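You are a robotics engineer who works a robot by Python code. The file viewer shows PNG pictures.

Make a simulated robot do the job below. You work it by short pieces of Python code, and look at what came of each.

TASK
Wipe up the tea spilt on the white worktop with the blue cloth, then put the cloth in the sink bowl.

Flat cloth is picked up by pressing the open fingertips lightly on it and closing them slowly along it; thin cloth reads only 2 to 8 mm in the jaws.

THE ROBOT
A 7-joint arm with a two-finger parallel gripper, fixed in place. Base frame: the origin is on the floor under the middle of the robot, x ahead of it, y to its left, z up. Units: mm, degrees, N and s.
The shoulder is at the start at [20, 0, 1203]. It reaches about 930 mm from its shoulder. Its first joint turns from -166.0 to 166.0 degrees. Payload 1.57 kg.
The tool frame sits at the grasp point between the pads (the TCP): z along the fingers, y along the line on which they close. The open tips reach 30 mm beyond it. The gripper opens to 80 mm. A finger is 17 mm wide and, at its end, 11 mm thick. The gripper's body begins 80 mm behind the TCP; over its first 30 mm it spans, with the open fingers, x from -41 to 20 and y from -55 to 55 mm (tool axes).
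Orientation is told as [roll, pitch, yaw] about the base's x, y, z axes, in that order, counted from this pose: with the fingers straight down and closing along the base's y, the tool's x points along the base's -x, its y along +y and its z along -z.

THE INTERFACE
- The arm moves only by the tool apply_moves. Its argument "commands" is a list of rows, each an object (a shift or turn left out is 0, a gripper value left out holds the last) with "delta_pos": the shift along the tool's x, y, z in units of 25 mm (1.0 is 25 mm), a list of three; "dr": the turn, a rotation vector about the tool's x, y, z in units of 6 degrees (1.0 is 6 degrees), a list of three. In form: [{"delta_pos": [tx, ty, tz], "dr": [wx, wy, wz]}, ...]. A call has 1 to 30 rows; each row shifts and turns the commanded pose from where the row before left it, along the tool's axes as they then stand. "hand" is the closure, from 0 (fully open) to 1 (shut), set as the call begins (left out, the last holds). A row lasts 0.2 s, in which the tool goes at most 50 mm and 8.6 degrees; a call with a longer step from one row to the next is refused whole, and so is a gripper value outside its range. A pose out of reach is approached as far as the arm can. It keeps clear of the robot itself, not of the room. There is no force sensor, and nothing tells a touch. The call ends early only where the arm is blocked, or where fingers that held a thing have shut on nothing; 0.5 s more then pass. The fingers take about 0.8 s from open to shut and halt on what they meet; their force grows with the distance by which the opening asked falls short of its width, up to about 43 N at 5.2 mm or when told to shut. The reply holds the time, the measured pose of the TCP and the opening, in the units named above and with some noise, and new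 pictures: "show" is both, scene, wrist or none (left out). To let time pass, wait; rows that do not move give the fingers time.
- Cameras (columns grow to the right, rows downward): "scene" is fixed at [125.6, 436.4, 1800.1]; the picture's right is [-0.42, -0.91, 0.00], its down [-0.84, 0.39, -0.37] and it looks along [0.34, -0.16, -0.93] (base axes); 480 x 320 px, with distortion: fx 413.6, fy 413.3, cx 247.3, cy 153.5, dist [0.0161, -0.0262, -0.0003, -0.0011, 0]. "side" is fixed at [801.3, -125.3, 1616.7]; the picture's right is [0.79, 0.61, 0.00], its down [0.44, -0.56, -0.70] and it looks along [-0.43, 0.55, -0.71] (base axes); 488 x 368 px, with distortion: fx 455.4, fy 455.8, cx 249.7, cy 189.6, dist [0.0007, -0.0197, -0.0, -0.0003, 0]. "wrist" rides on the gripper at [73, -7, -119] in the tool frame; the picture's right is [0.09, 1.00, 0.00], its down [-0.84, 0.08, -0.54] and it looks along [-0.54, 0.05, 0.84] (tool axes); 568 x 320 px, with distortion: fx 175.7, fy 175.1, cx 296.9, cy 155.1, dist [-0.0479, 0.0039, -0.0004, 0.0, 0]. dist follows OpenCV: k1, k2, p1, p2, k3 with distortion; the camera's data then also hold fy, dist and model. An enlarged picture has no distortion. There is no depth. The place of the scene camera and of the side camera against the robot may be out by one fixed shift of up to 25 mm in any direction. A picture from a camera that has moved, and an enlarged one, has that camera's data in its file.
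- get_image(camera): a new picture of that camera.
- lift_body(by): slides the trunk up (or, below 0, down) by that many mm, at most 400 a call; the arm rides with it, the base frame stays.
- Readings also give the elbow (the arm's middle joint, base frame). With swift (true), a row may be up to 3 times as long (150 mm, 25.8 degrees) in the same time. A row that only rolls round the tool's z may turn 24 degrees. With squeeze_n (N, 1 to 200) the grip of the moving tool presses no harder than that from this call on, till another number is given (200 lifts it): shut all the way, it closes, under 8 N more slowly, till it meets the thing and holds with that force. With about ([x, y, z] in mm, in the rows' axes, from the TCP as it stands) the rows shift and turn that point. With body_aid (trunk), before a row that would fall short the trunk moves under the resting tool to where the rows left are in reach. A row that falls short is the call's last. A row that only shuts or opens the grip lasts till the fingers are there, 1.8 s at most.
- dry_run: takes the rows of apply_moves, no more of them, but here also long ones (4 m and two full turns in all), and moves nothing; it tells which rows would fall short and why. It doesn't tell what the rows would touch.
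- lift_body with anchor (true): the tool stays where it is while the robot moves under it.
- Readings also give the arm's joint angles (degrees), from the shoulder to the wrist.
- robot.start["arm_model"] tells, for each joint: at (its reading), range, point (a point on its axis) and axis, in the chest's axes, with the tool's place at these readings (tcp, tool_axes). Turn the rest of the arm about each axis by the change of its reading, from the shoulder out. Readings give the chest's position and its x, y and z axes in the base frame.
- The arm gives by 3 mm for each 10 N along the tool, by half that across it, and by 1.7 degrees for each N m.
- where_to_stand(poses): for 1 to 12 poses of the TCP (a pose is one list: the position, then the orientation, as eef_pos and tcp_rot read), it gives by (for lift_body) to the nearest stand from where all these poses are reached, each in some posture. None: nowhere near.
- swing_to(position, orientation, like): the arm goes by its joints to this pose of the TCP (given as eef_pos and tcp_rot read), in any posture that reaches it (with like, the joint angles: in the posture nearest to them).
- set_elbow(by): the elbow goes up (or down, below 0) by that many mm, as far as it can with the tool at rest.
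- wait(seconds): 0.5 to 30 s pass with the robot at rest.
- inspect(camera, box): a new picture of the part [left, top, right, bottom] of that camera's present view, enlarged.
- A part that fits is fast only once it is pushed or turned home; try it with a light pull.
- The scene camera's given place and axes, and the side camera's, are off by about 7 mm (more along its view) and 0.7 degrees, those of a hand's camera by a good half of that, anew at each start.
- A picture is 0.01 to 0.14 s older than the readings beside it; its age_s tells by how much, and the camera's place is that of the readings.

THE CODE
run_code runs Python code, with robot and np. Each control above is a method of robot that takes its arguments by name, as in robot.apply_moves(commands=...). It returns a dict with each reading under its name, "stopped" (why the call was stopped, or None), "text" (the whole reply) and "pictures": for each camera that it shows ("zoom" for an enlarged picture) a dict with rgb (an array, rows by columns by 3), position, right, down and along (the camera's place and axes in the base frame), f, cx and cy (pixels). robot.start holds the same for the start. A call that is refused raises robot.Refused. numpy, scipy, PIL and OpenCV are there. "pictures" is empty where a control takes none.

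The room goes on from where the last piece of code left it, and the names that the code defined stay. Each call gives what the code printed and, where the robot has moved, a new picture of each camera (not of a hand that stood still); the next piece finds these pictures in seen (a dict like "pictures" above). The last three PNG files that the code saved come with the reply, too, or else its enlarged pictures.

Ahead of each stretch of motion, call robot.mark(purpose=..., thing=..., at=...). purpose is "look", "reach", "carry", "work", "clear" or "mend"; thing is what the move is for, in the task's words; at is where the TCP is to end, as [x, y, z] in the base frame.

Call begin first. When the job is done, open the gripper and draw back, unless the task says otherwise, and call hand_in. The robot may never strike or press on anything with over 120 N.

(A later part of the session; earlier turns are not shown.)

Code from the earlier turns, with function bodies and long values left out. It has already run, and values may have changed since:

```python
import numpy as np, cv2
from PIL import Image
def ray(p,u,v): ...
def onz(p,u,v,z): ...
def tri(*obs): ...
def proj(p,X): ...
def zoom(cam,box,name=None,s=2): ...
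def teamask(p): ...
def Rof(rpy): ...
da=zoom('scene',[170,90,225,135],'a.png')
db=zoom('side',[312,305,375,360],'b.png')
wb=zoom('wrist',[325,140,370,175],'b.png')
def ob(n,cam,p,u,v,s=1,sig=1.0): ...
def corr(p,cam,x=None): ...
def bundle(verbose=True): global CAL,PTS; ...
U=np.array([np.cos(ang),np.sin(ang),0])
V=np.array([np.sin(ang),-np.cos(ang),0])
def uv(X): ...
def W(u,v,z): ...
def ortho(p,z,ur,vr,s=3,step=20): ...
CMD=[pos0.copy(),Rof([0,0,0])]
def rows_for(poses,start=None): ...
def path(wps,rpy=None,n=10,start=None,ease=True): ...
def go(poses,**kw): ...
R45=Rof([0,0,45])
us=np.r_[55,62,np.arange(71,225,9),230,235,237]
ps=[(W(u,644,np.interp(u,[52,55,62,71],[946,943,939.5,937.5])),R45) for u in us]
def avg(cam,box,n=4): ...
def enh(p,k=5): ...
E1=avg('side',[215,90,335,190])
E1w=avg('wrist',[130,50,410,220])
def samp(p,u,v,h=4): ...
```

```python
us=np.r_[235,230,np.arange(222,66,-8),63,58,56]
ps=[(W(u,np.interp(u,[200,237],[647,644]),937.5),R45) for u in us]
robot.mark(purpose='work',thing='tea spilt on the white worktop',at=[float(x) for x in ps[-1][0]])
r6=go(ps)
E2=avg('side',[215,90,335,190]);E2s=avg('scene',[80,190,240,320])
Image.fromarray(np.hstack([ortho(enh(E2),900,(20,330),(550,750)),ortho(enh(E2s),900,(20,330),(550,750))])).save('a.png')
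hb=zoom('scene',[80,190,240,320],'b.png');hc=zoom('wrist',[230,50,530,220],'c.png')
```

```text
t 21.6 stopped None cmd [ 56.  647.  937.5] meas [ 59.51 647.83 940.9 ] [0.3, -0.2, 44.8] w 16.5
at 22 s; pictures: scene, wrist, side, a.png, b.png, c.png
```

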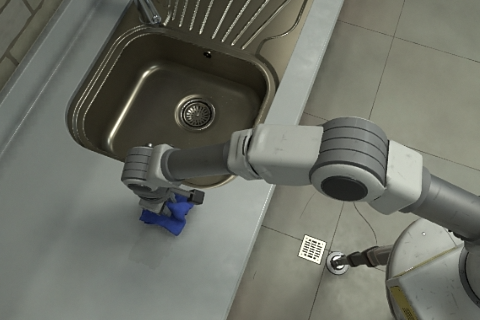

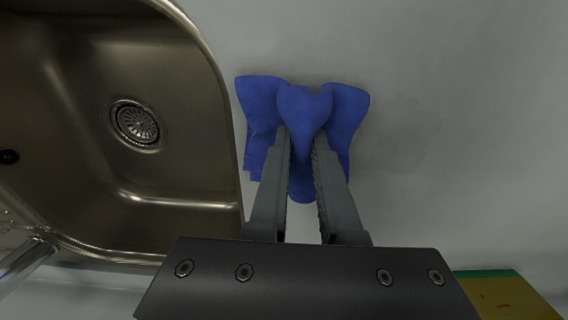

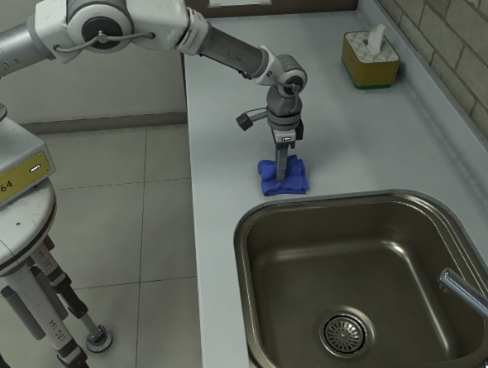

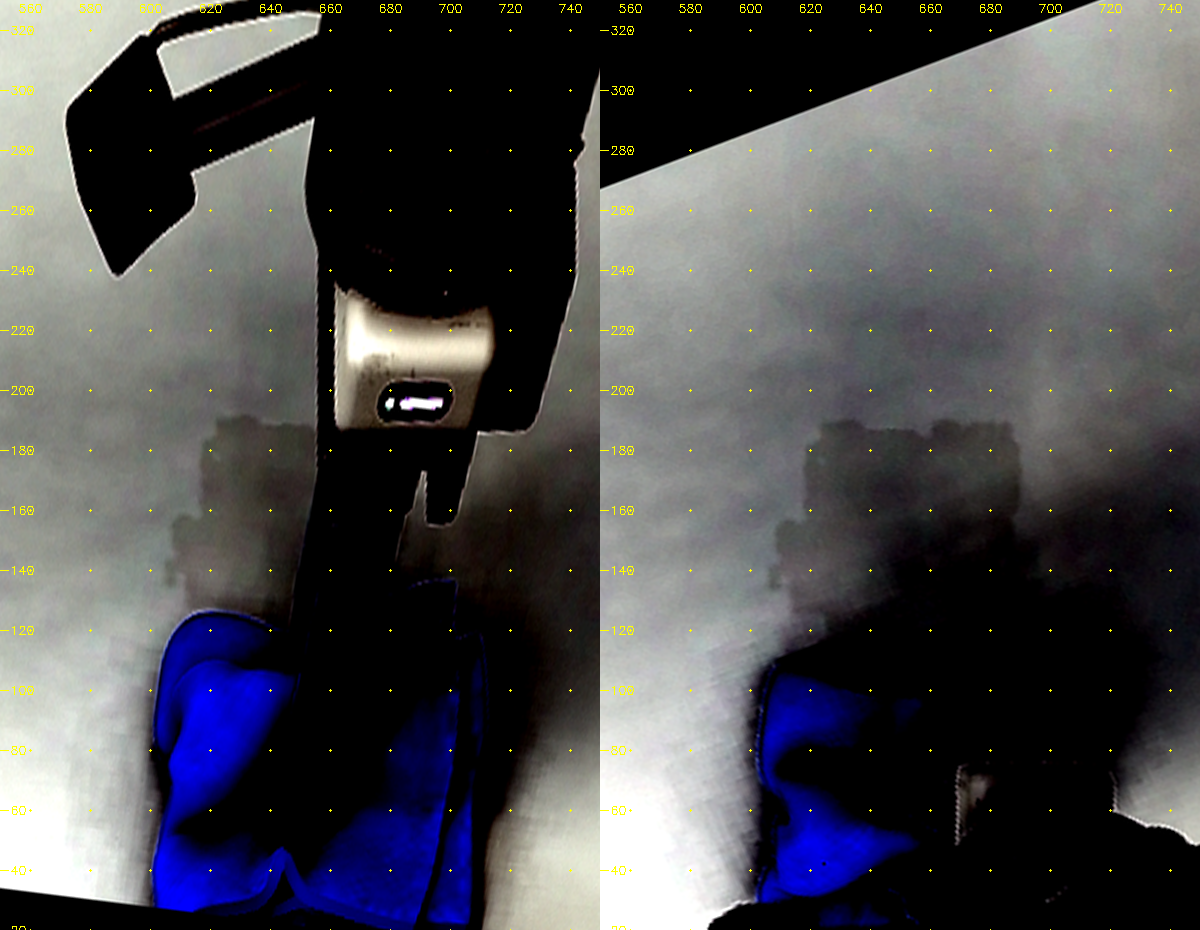

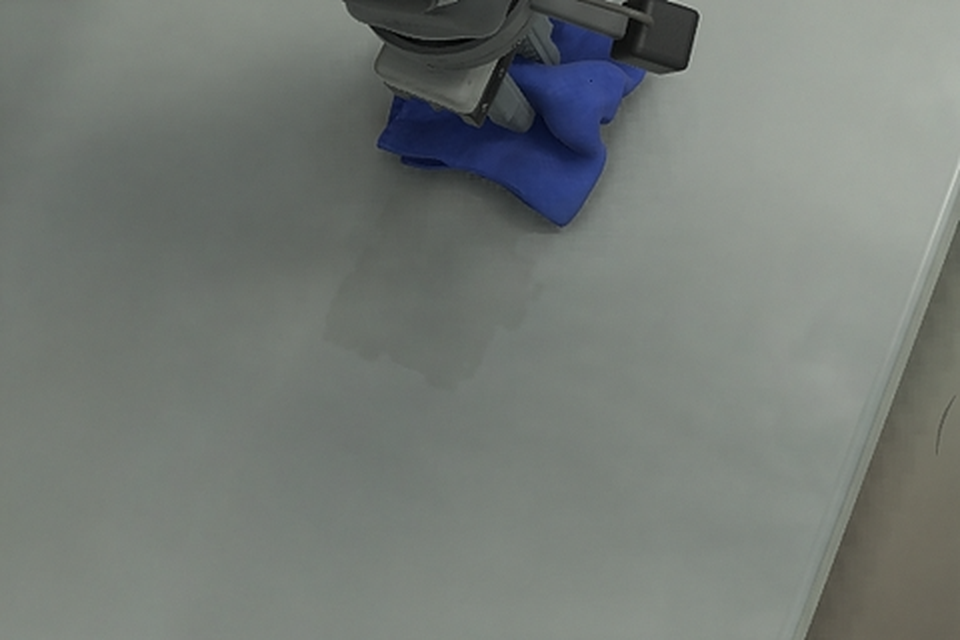

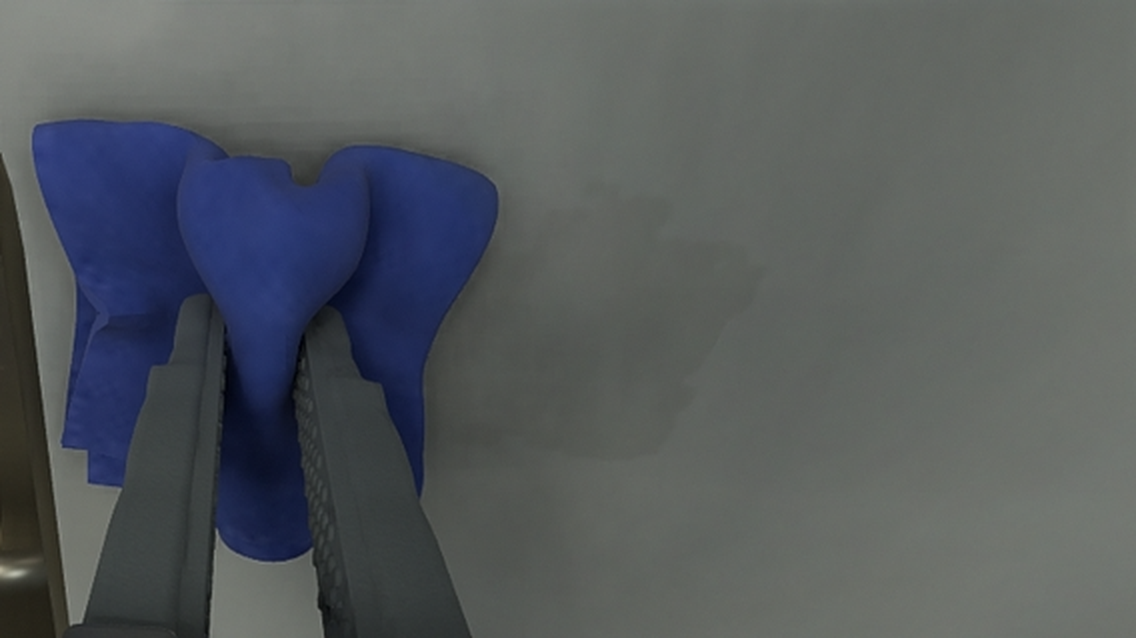

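```python
def patch(p,u0,u1,v0,v1):
    X=np.arange(u0,u1,.5)[:,None,None]*U+np.arange(v0,v1,.5)[None,:,None]*V+np.array([0,0,900])
    m=proj(p,X).astype(np.float32);return cv2.remap(p['rgb'].astype(np.float32),m[0],m[1],cv2.INTER_LINEAR).reshape(-1,3).mean(0)
def con(p,u0=162,u1=172):
    o2,o,i,i2=[patch(p,u0,u1,v,v+3) for v in (606,612.5,619,625.5)]
    return 100*((i-o)-((o-o2)+(i2-i))/2)/o
print('after 1',con(E1),con(E1w))
E2w=avg('wrist',[230,50,530,220])
print('after 2',con(E2),con(E2w),con(E2s),con(E2,162,180),con(E2s,162,180))
w=robot.wait(seconds=6);print(w['t'])
E3=avg('side',[215,90,335,190]);E3s=avg('scene',[80,190,240,320]);E3w=avg('wrist',[230,50,530,220])
print('later  ',con(E3),con(E3w),con(E3s),con(E3,162,180),con(E3s,162,180))
Image.fromarray(np.hstack([ortho(enh(E2s,3),900,(80,230),(570,730)),ortho(enh(E3s,3),900,(80,230),(570,730))])).save('a.png')
```

```text
after 1 [-5.97 -6.36 -8.1 ] [-5.49 -5.8  -7.2 ]
after 2 [-5.32 -5.81 -6.97] [-3.53 -4.75 -5.25] [-3.75 -4.62 -5.25] [-5.44 -5.45 -6.86] [-4.22 -4.42 -5.54]
27.6
later   [-3.28 -3.68 -4.28] [-2.24 -3.16 -3.55] [-2.08 -2.95 -3.18] [-3.44 -3.41 -4.23] [-2.35 -2.67 -3.33]
at 28 s; pictures: scene, wrist, side, a.png
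```

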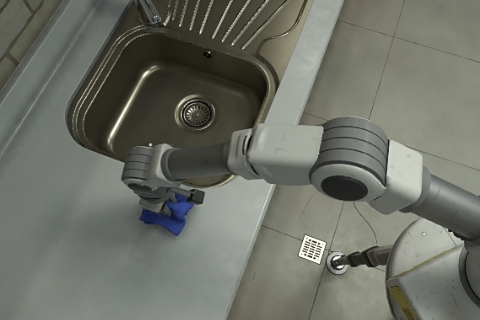

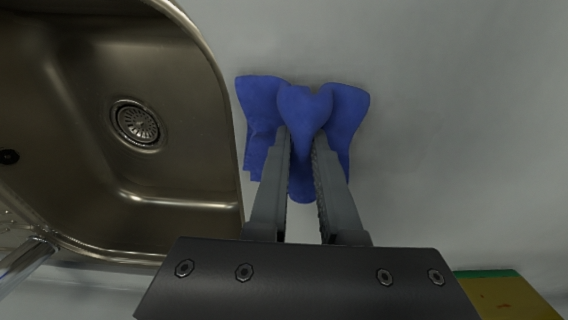

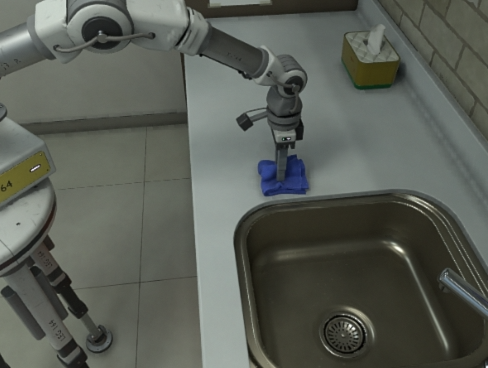

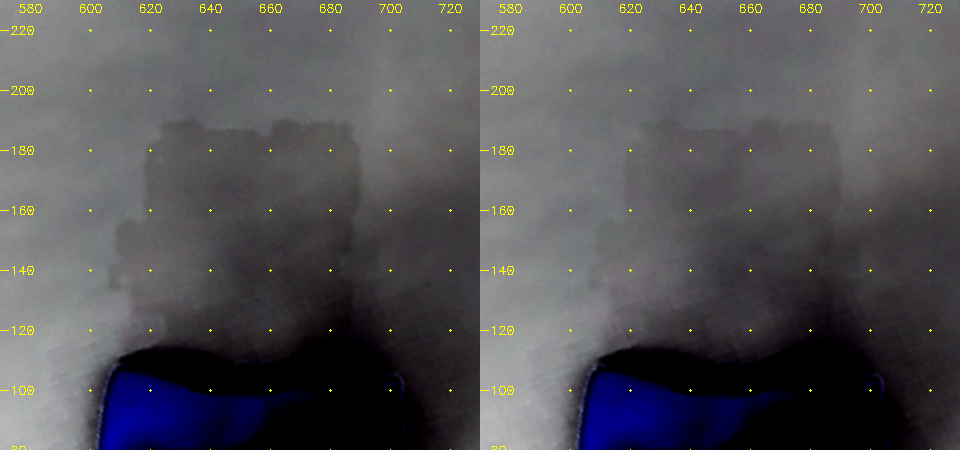

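```python
DA=corr(da,'scene');WB=corr(wb,'wrist');DB=corr(db,'side')
for s,w_ in (((673,101),(281,449)),((833,95),(152,393)),((893,180),(152,301)),((830,229),(236,286)),((953,135),(78,312))):
    X,e_=tri((DA,s[0]/2,s[1]/2),(WB,w_[0]/2,w_[1]/2));print(uv(X),e_)
X,e_=tri((DA,235,171),(DB,251.5,198.5));print('flange',uv(X),e_)
ps=path([W(48,648,968),W(-20,655,992),W(-110,665,965),W(-145,670,890),W(-150,670,794)],None,14)
print(np.array([uv(p) for p,_ in ps]).round(),[round(np.linalg.norm(r['delta_pos'])*25) for r in rows_for(ps)])
print(robot.dry_run(commands=rows_for(ps))['text'])
print(r6['text'])
```

```text
[-314.36  717.09  747.8 ] [0.1, 0.1]
[-327.07  686.77  748.4 ] [0.2, 0.2]
[-313.95  668.37  746.8 ] [0.3, 0.3]
[-298.17  675.77  748.  ] [0.2, 0.2]
[-327.39  660.47  747.5 ] [0.1, 0.1]
flange [-251.89  736.71  740.1 ] [0.4, 0.4]
[[  55.  647.  944.]
 [  52.  648.  960.]
 [  41.  649.  975.]
 [  11.  652.  987.]
 [ -26.  656.  992.]
 [ -67.  660.  985.]
 [-104.  664.  969.]
 [-127.  667.  943.]
 [-143.  670.  904.]
 [-147.  670.  870.]
 [-149.  670.  840.]
 [-150.  670.  816.]
 [-150.  670.  800.]
 [-150.  670.  794.]] [6, 17, 18, 32, 38, 42, 40, 35, 42, 35, 30, 24, 16, 6]
every row is in reach
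t: 21.6
eef_pos: [416.8, 499.5, 940.9]
tcp_rot: [0.3, -0.2, 44.8]
width: 16.5
joint angles: [-45.1, 64.6, 12.8, 60.8, -13.7, 55.8, 13.7]
elbow: [254.7, 247.4, 1324.0]
joints allow a turn about the tool's z of: [180.0, -200.0]
trunk travel left (down, up): [-383.0, 97.0]
chest position: [-1.2, -0.4, 1202.8]
chest axes: [[1.0, 0.0, 0.0003], [0.0, 1.0, 0.0002], [-0.0003, -0.0002, 1.0]]
at 28 s; pictures: scene, wrist, side
```

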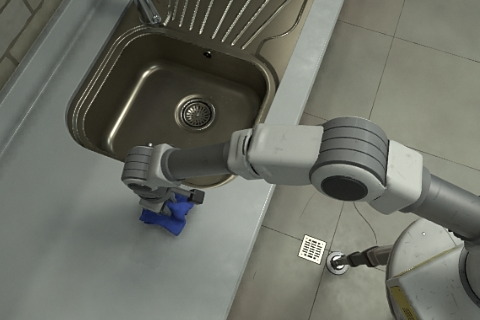

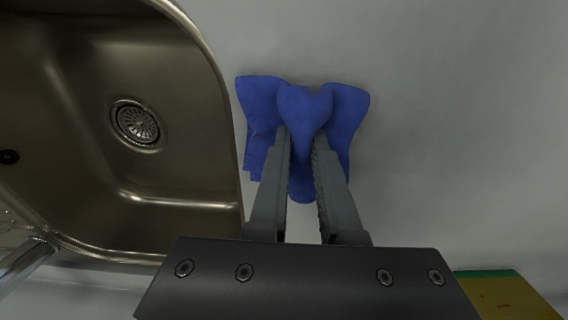

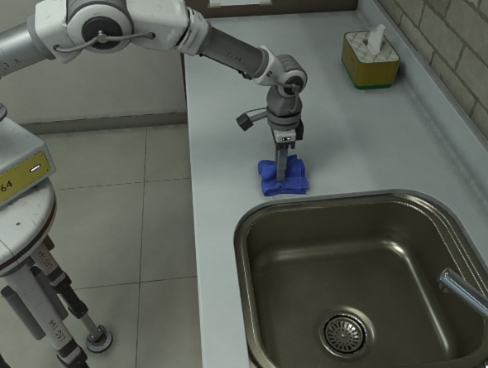

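```python
robot.mark(purpose='carry',thing='blue cloth',at=[float(x) for x in ps[-1][0]])
r7=go(ps)
E4=avg('side',[200,90,350,205]);E4s=avg('scene',[80,170,260,320])
Image.fromarray(np.hstack([ortho(enh(E4,3),900,(-10,320),(550,750)),ortho(enh(E4s,3),900,(-10,320),(550,750))])).save('a.png')
hb=zoom('side',[230,190,420,360],'b.png');hc=zoom('wrist',[170,30,430,220],'c.png')
```

```text
t 30.7 stopped None cmd [-150.  670.  794.] meas [-150.18  669.66  792.8 ] [-0.1, -0.1, 45.1] w 16.4
at 31 s; pictures: scene, wrist, side, a.png, b.png, c.png
```

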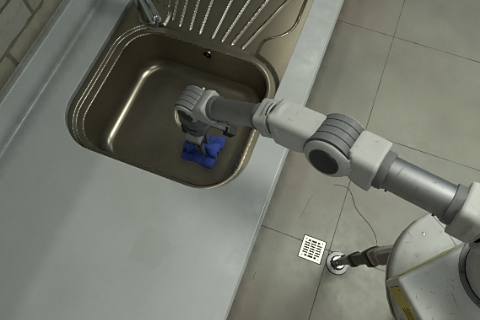

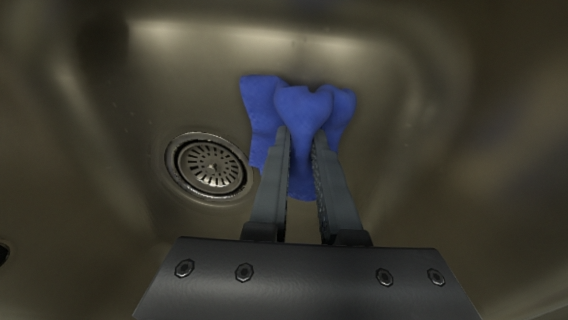

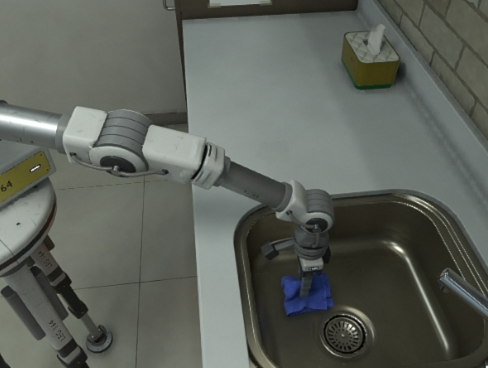

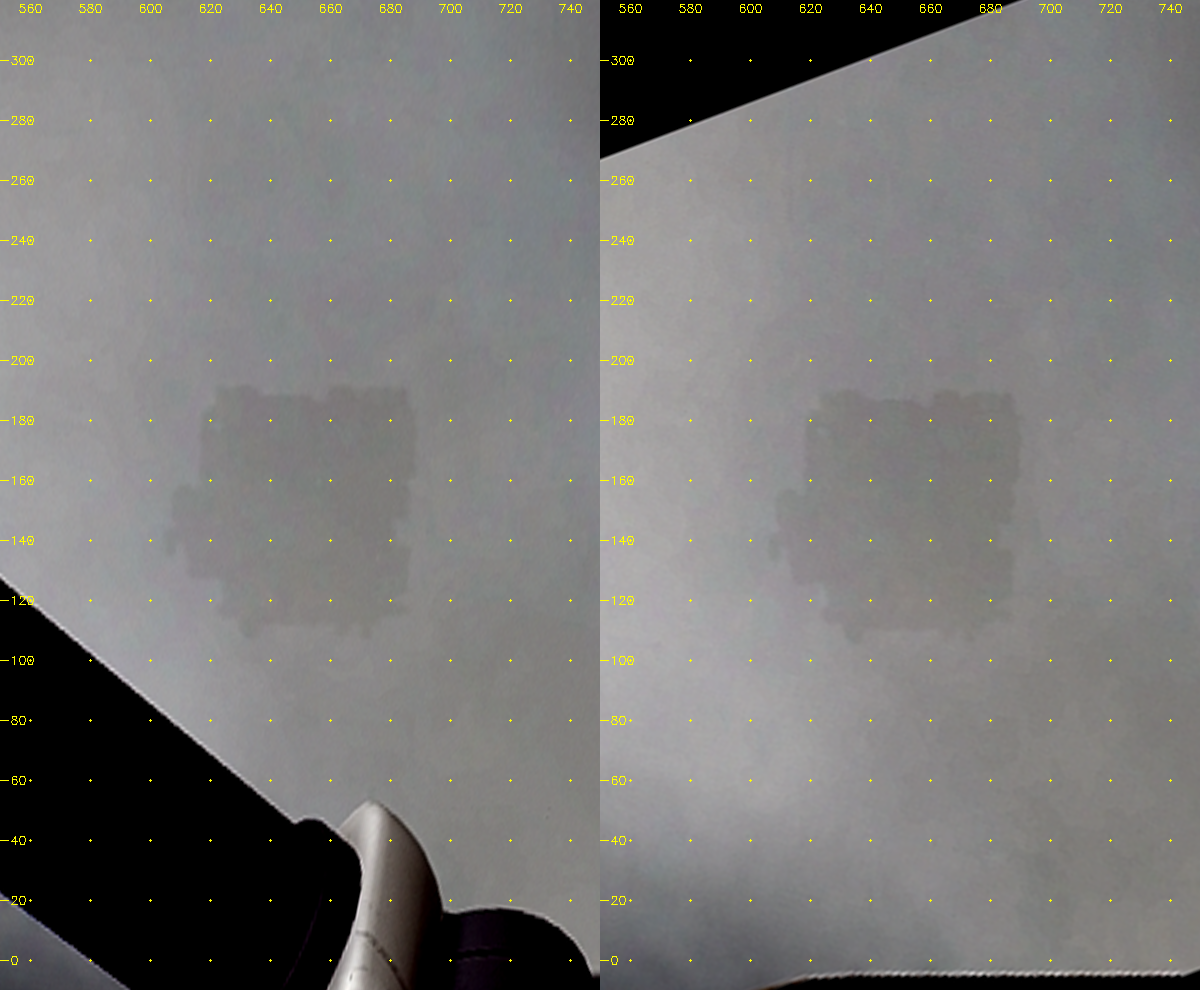

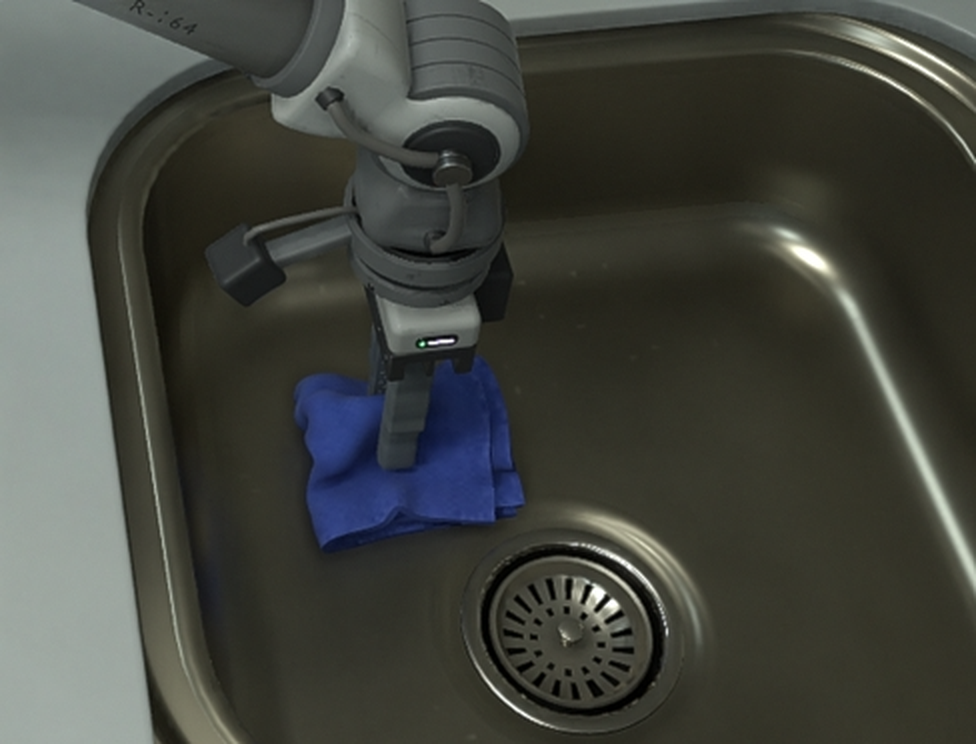

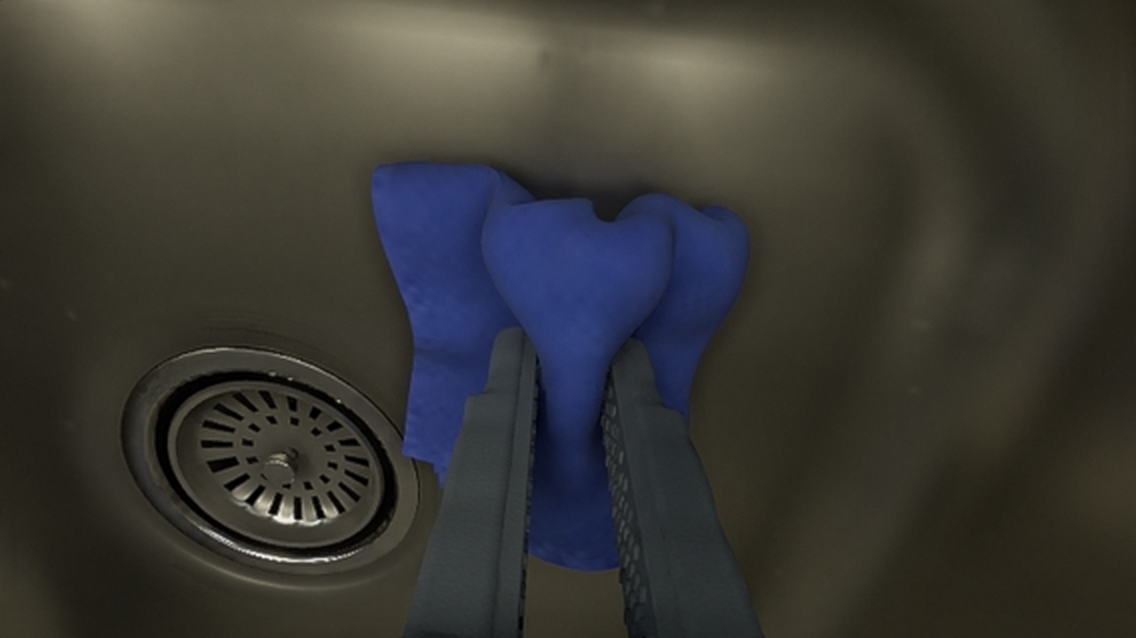

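```python
ps=[(CMD[0],CMD[1]),(W(-150,670,795),R45)]
ps+=path([W(-150,665,900),W(-150,630,1010),W(-150,560,1080)],None,11,start=ps[-1])
print([round(np.linalg.norm(r['delta_pos'])*25) for r in rows_for(ps)],robot.dry_run(commands=rows_for(ps))['text'])
robot.mark(purpose='clear',thing='blue cloth',at=[float(x) for x in ps[-1][0]])
r8=go(ps,hand=0)
E5=avg('side',[200,90,350,205]);print(con(E4),con(E5))
ha=zoom('side',[170,10,488,260],'a.png');hb=zoom('side',[230,190,420,360],'b.png');hc=zoom('scene',[60,60,320,320],'c.png')
```

```text
[0, 1, 8, 21, 31, 37, 42, 45, 41, 36, 31, 22, 8] every row is in reach
t 34.6 stopped None cmd [-150.  560. 1080.] meas [-151.63  560.2  1080.9 ] [-0.1, -0.2, 45.1] w 80.0
[-1.65 -1.48 -2.81] [-24.61 -24.66 -26.28]
at 35 s; pictures: scene, wrist, side, a.png, b.png, c.png
```

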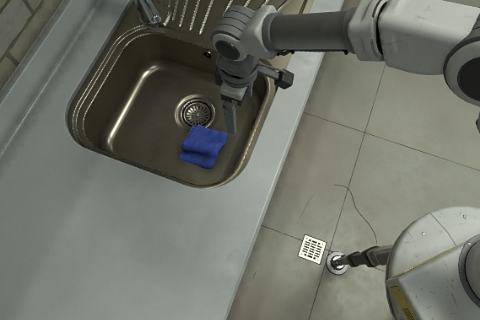

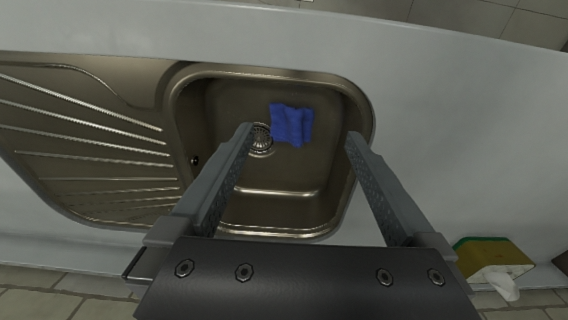

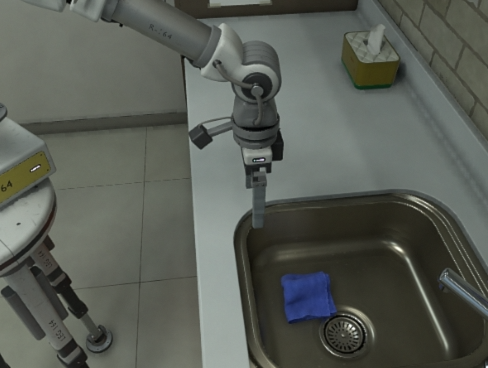

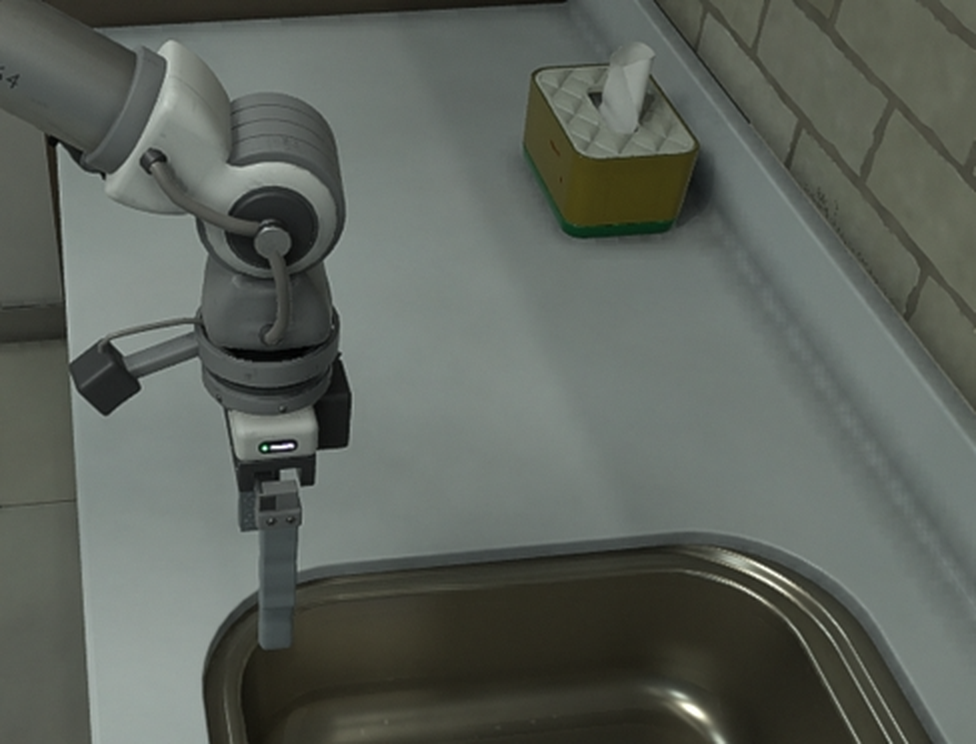

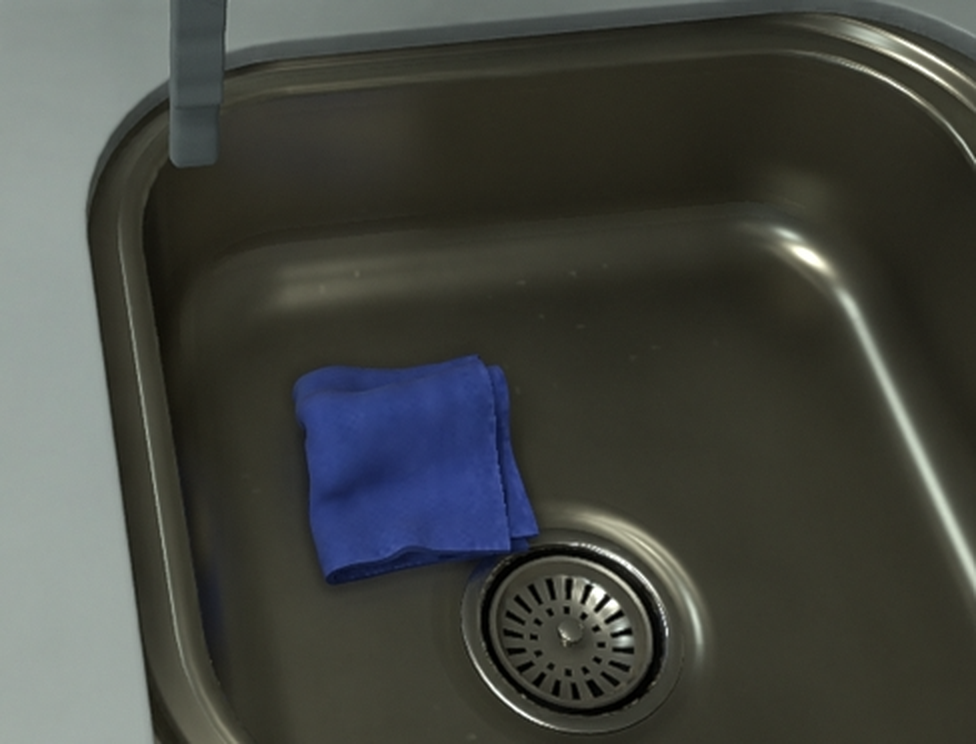

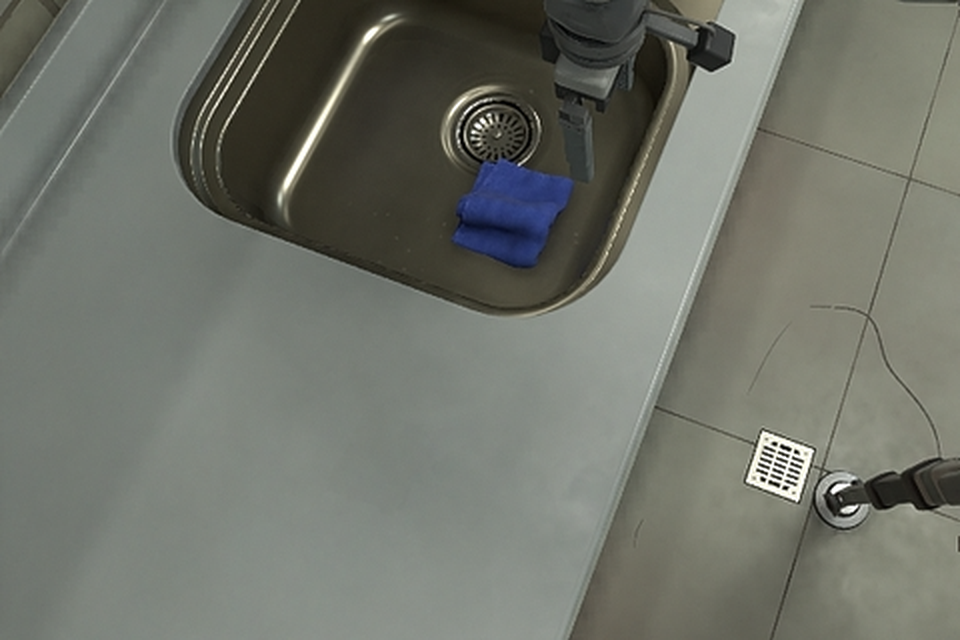

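Request:
hand_in()

```text
Handed in.
```

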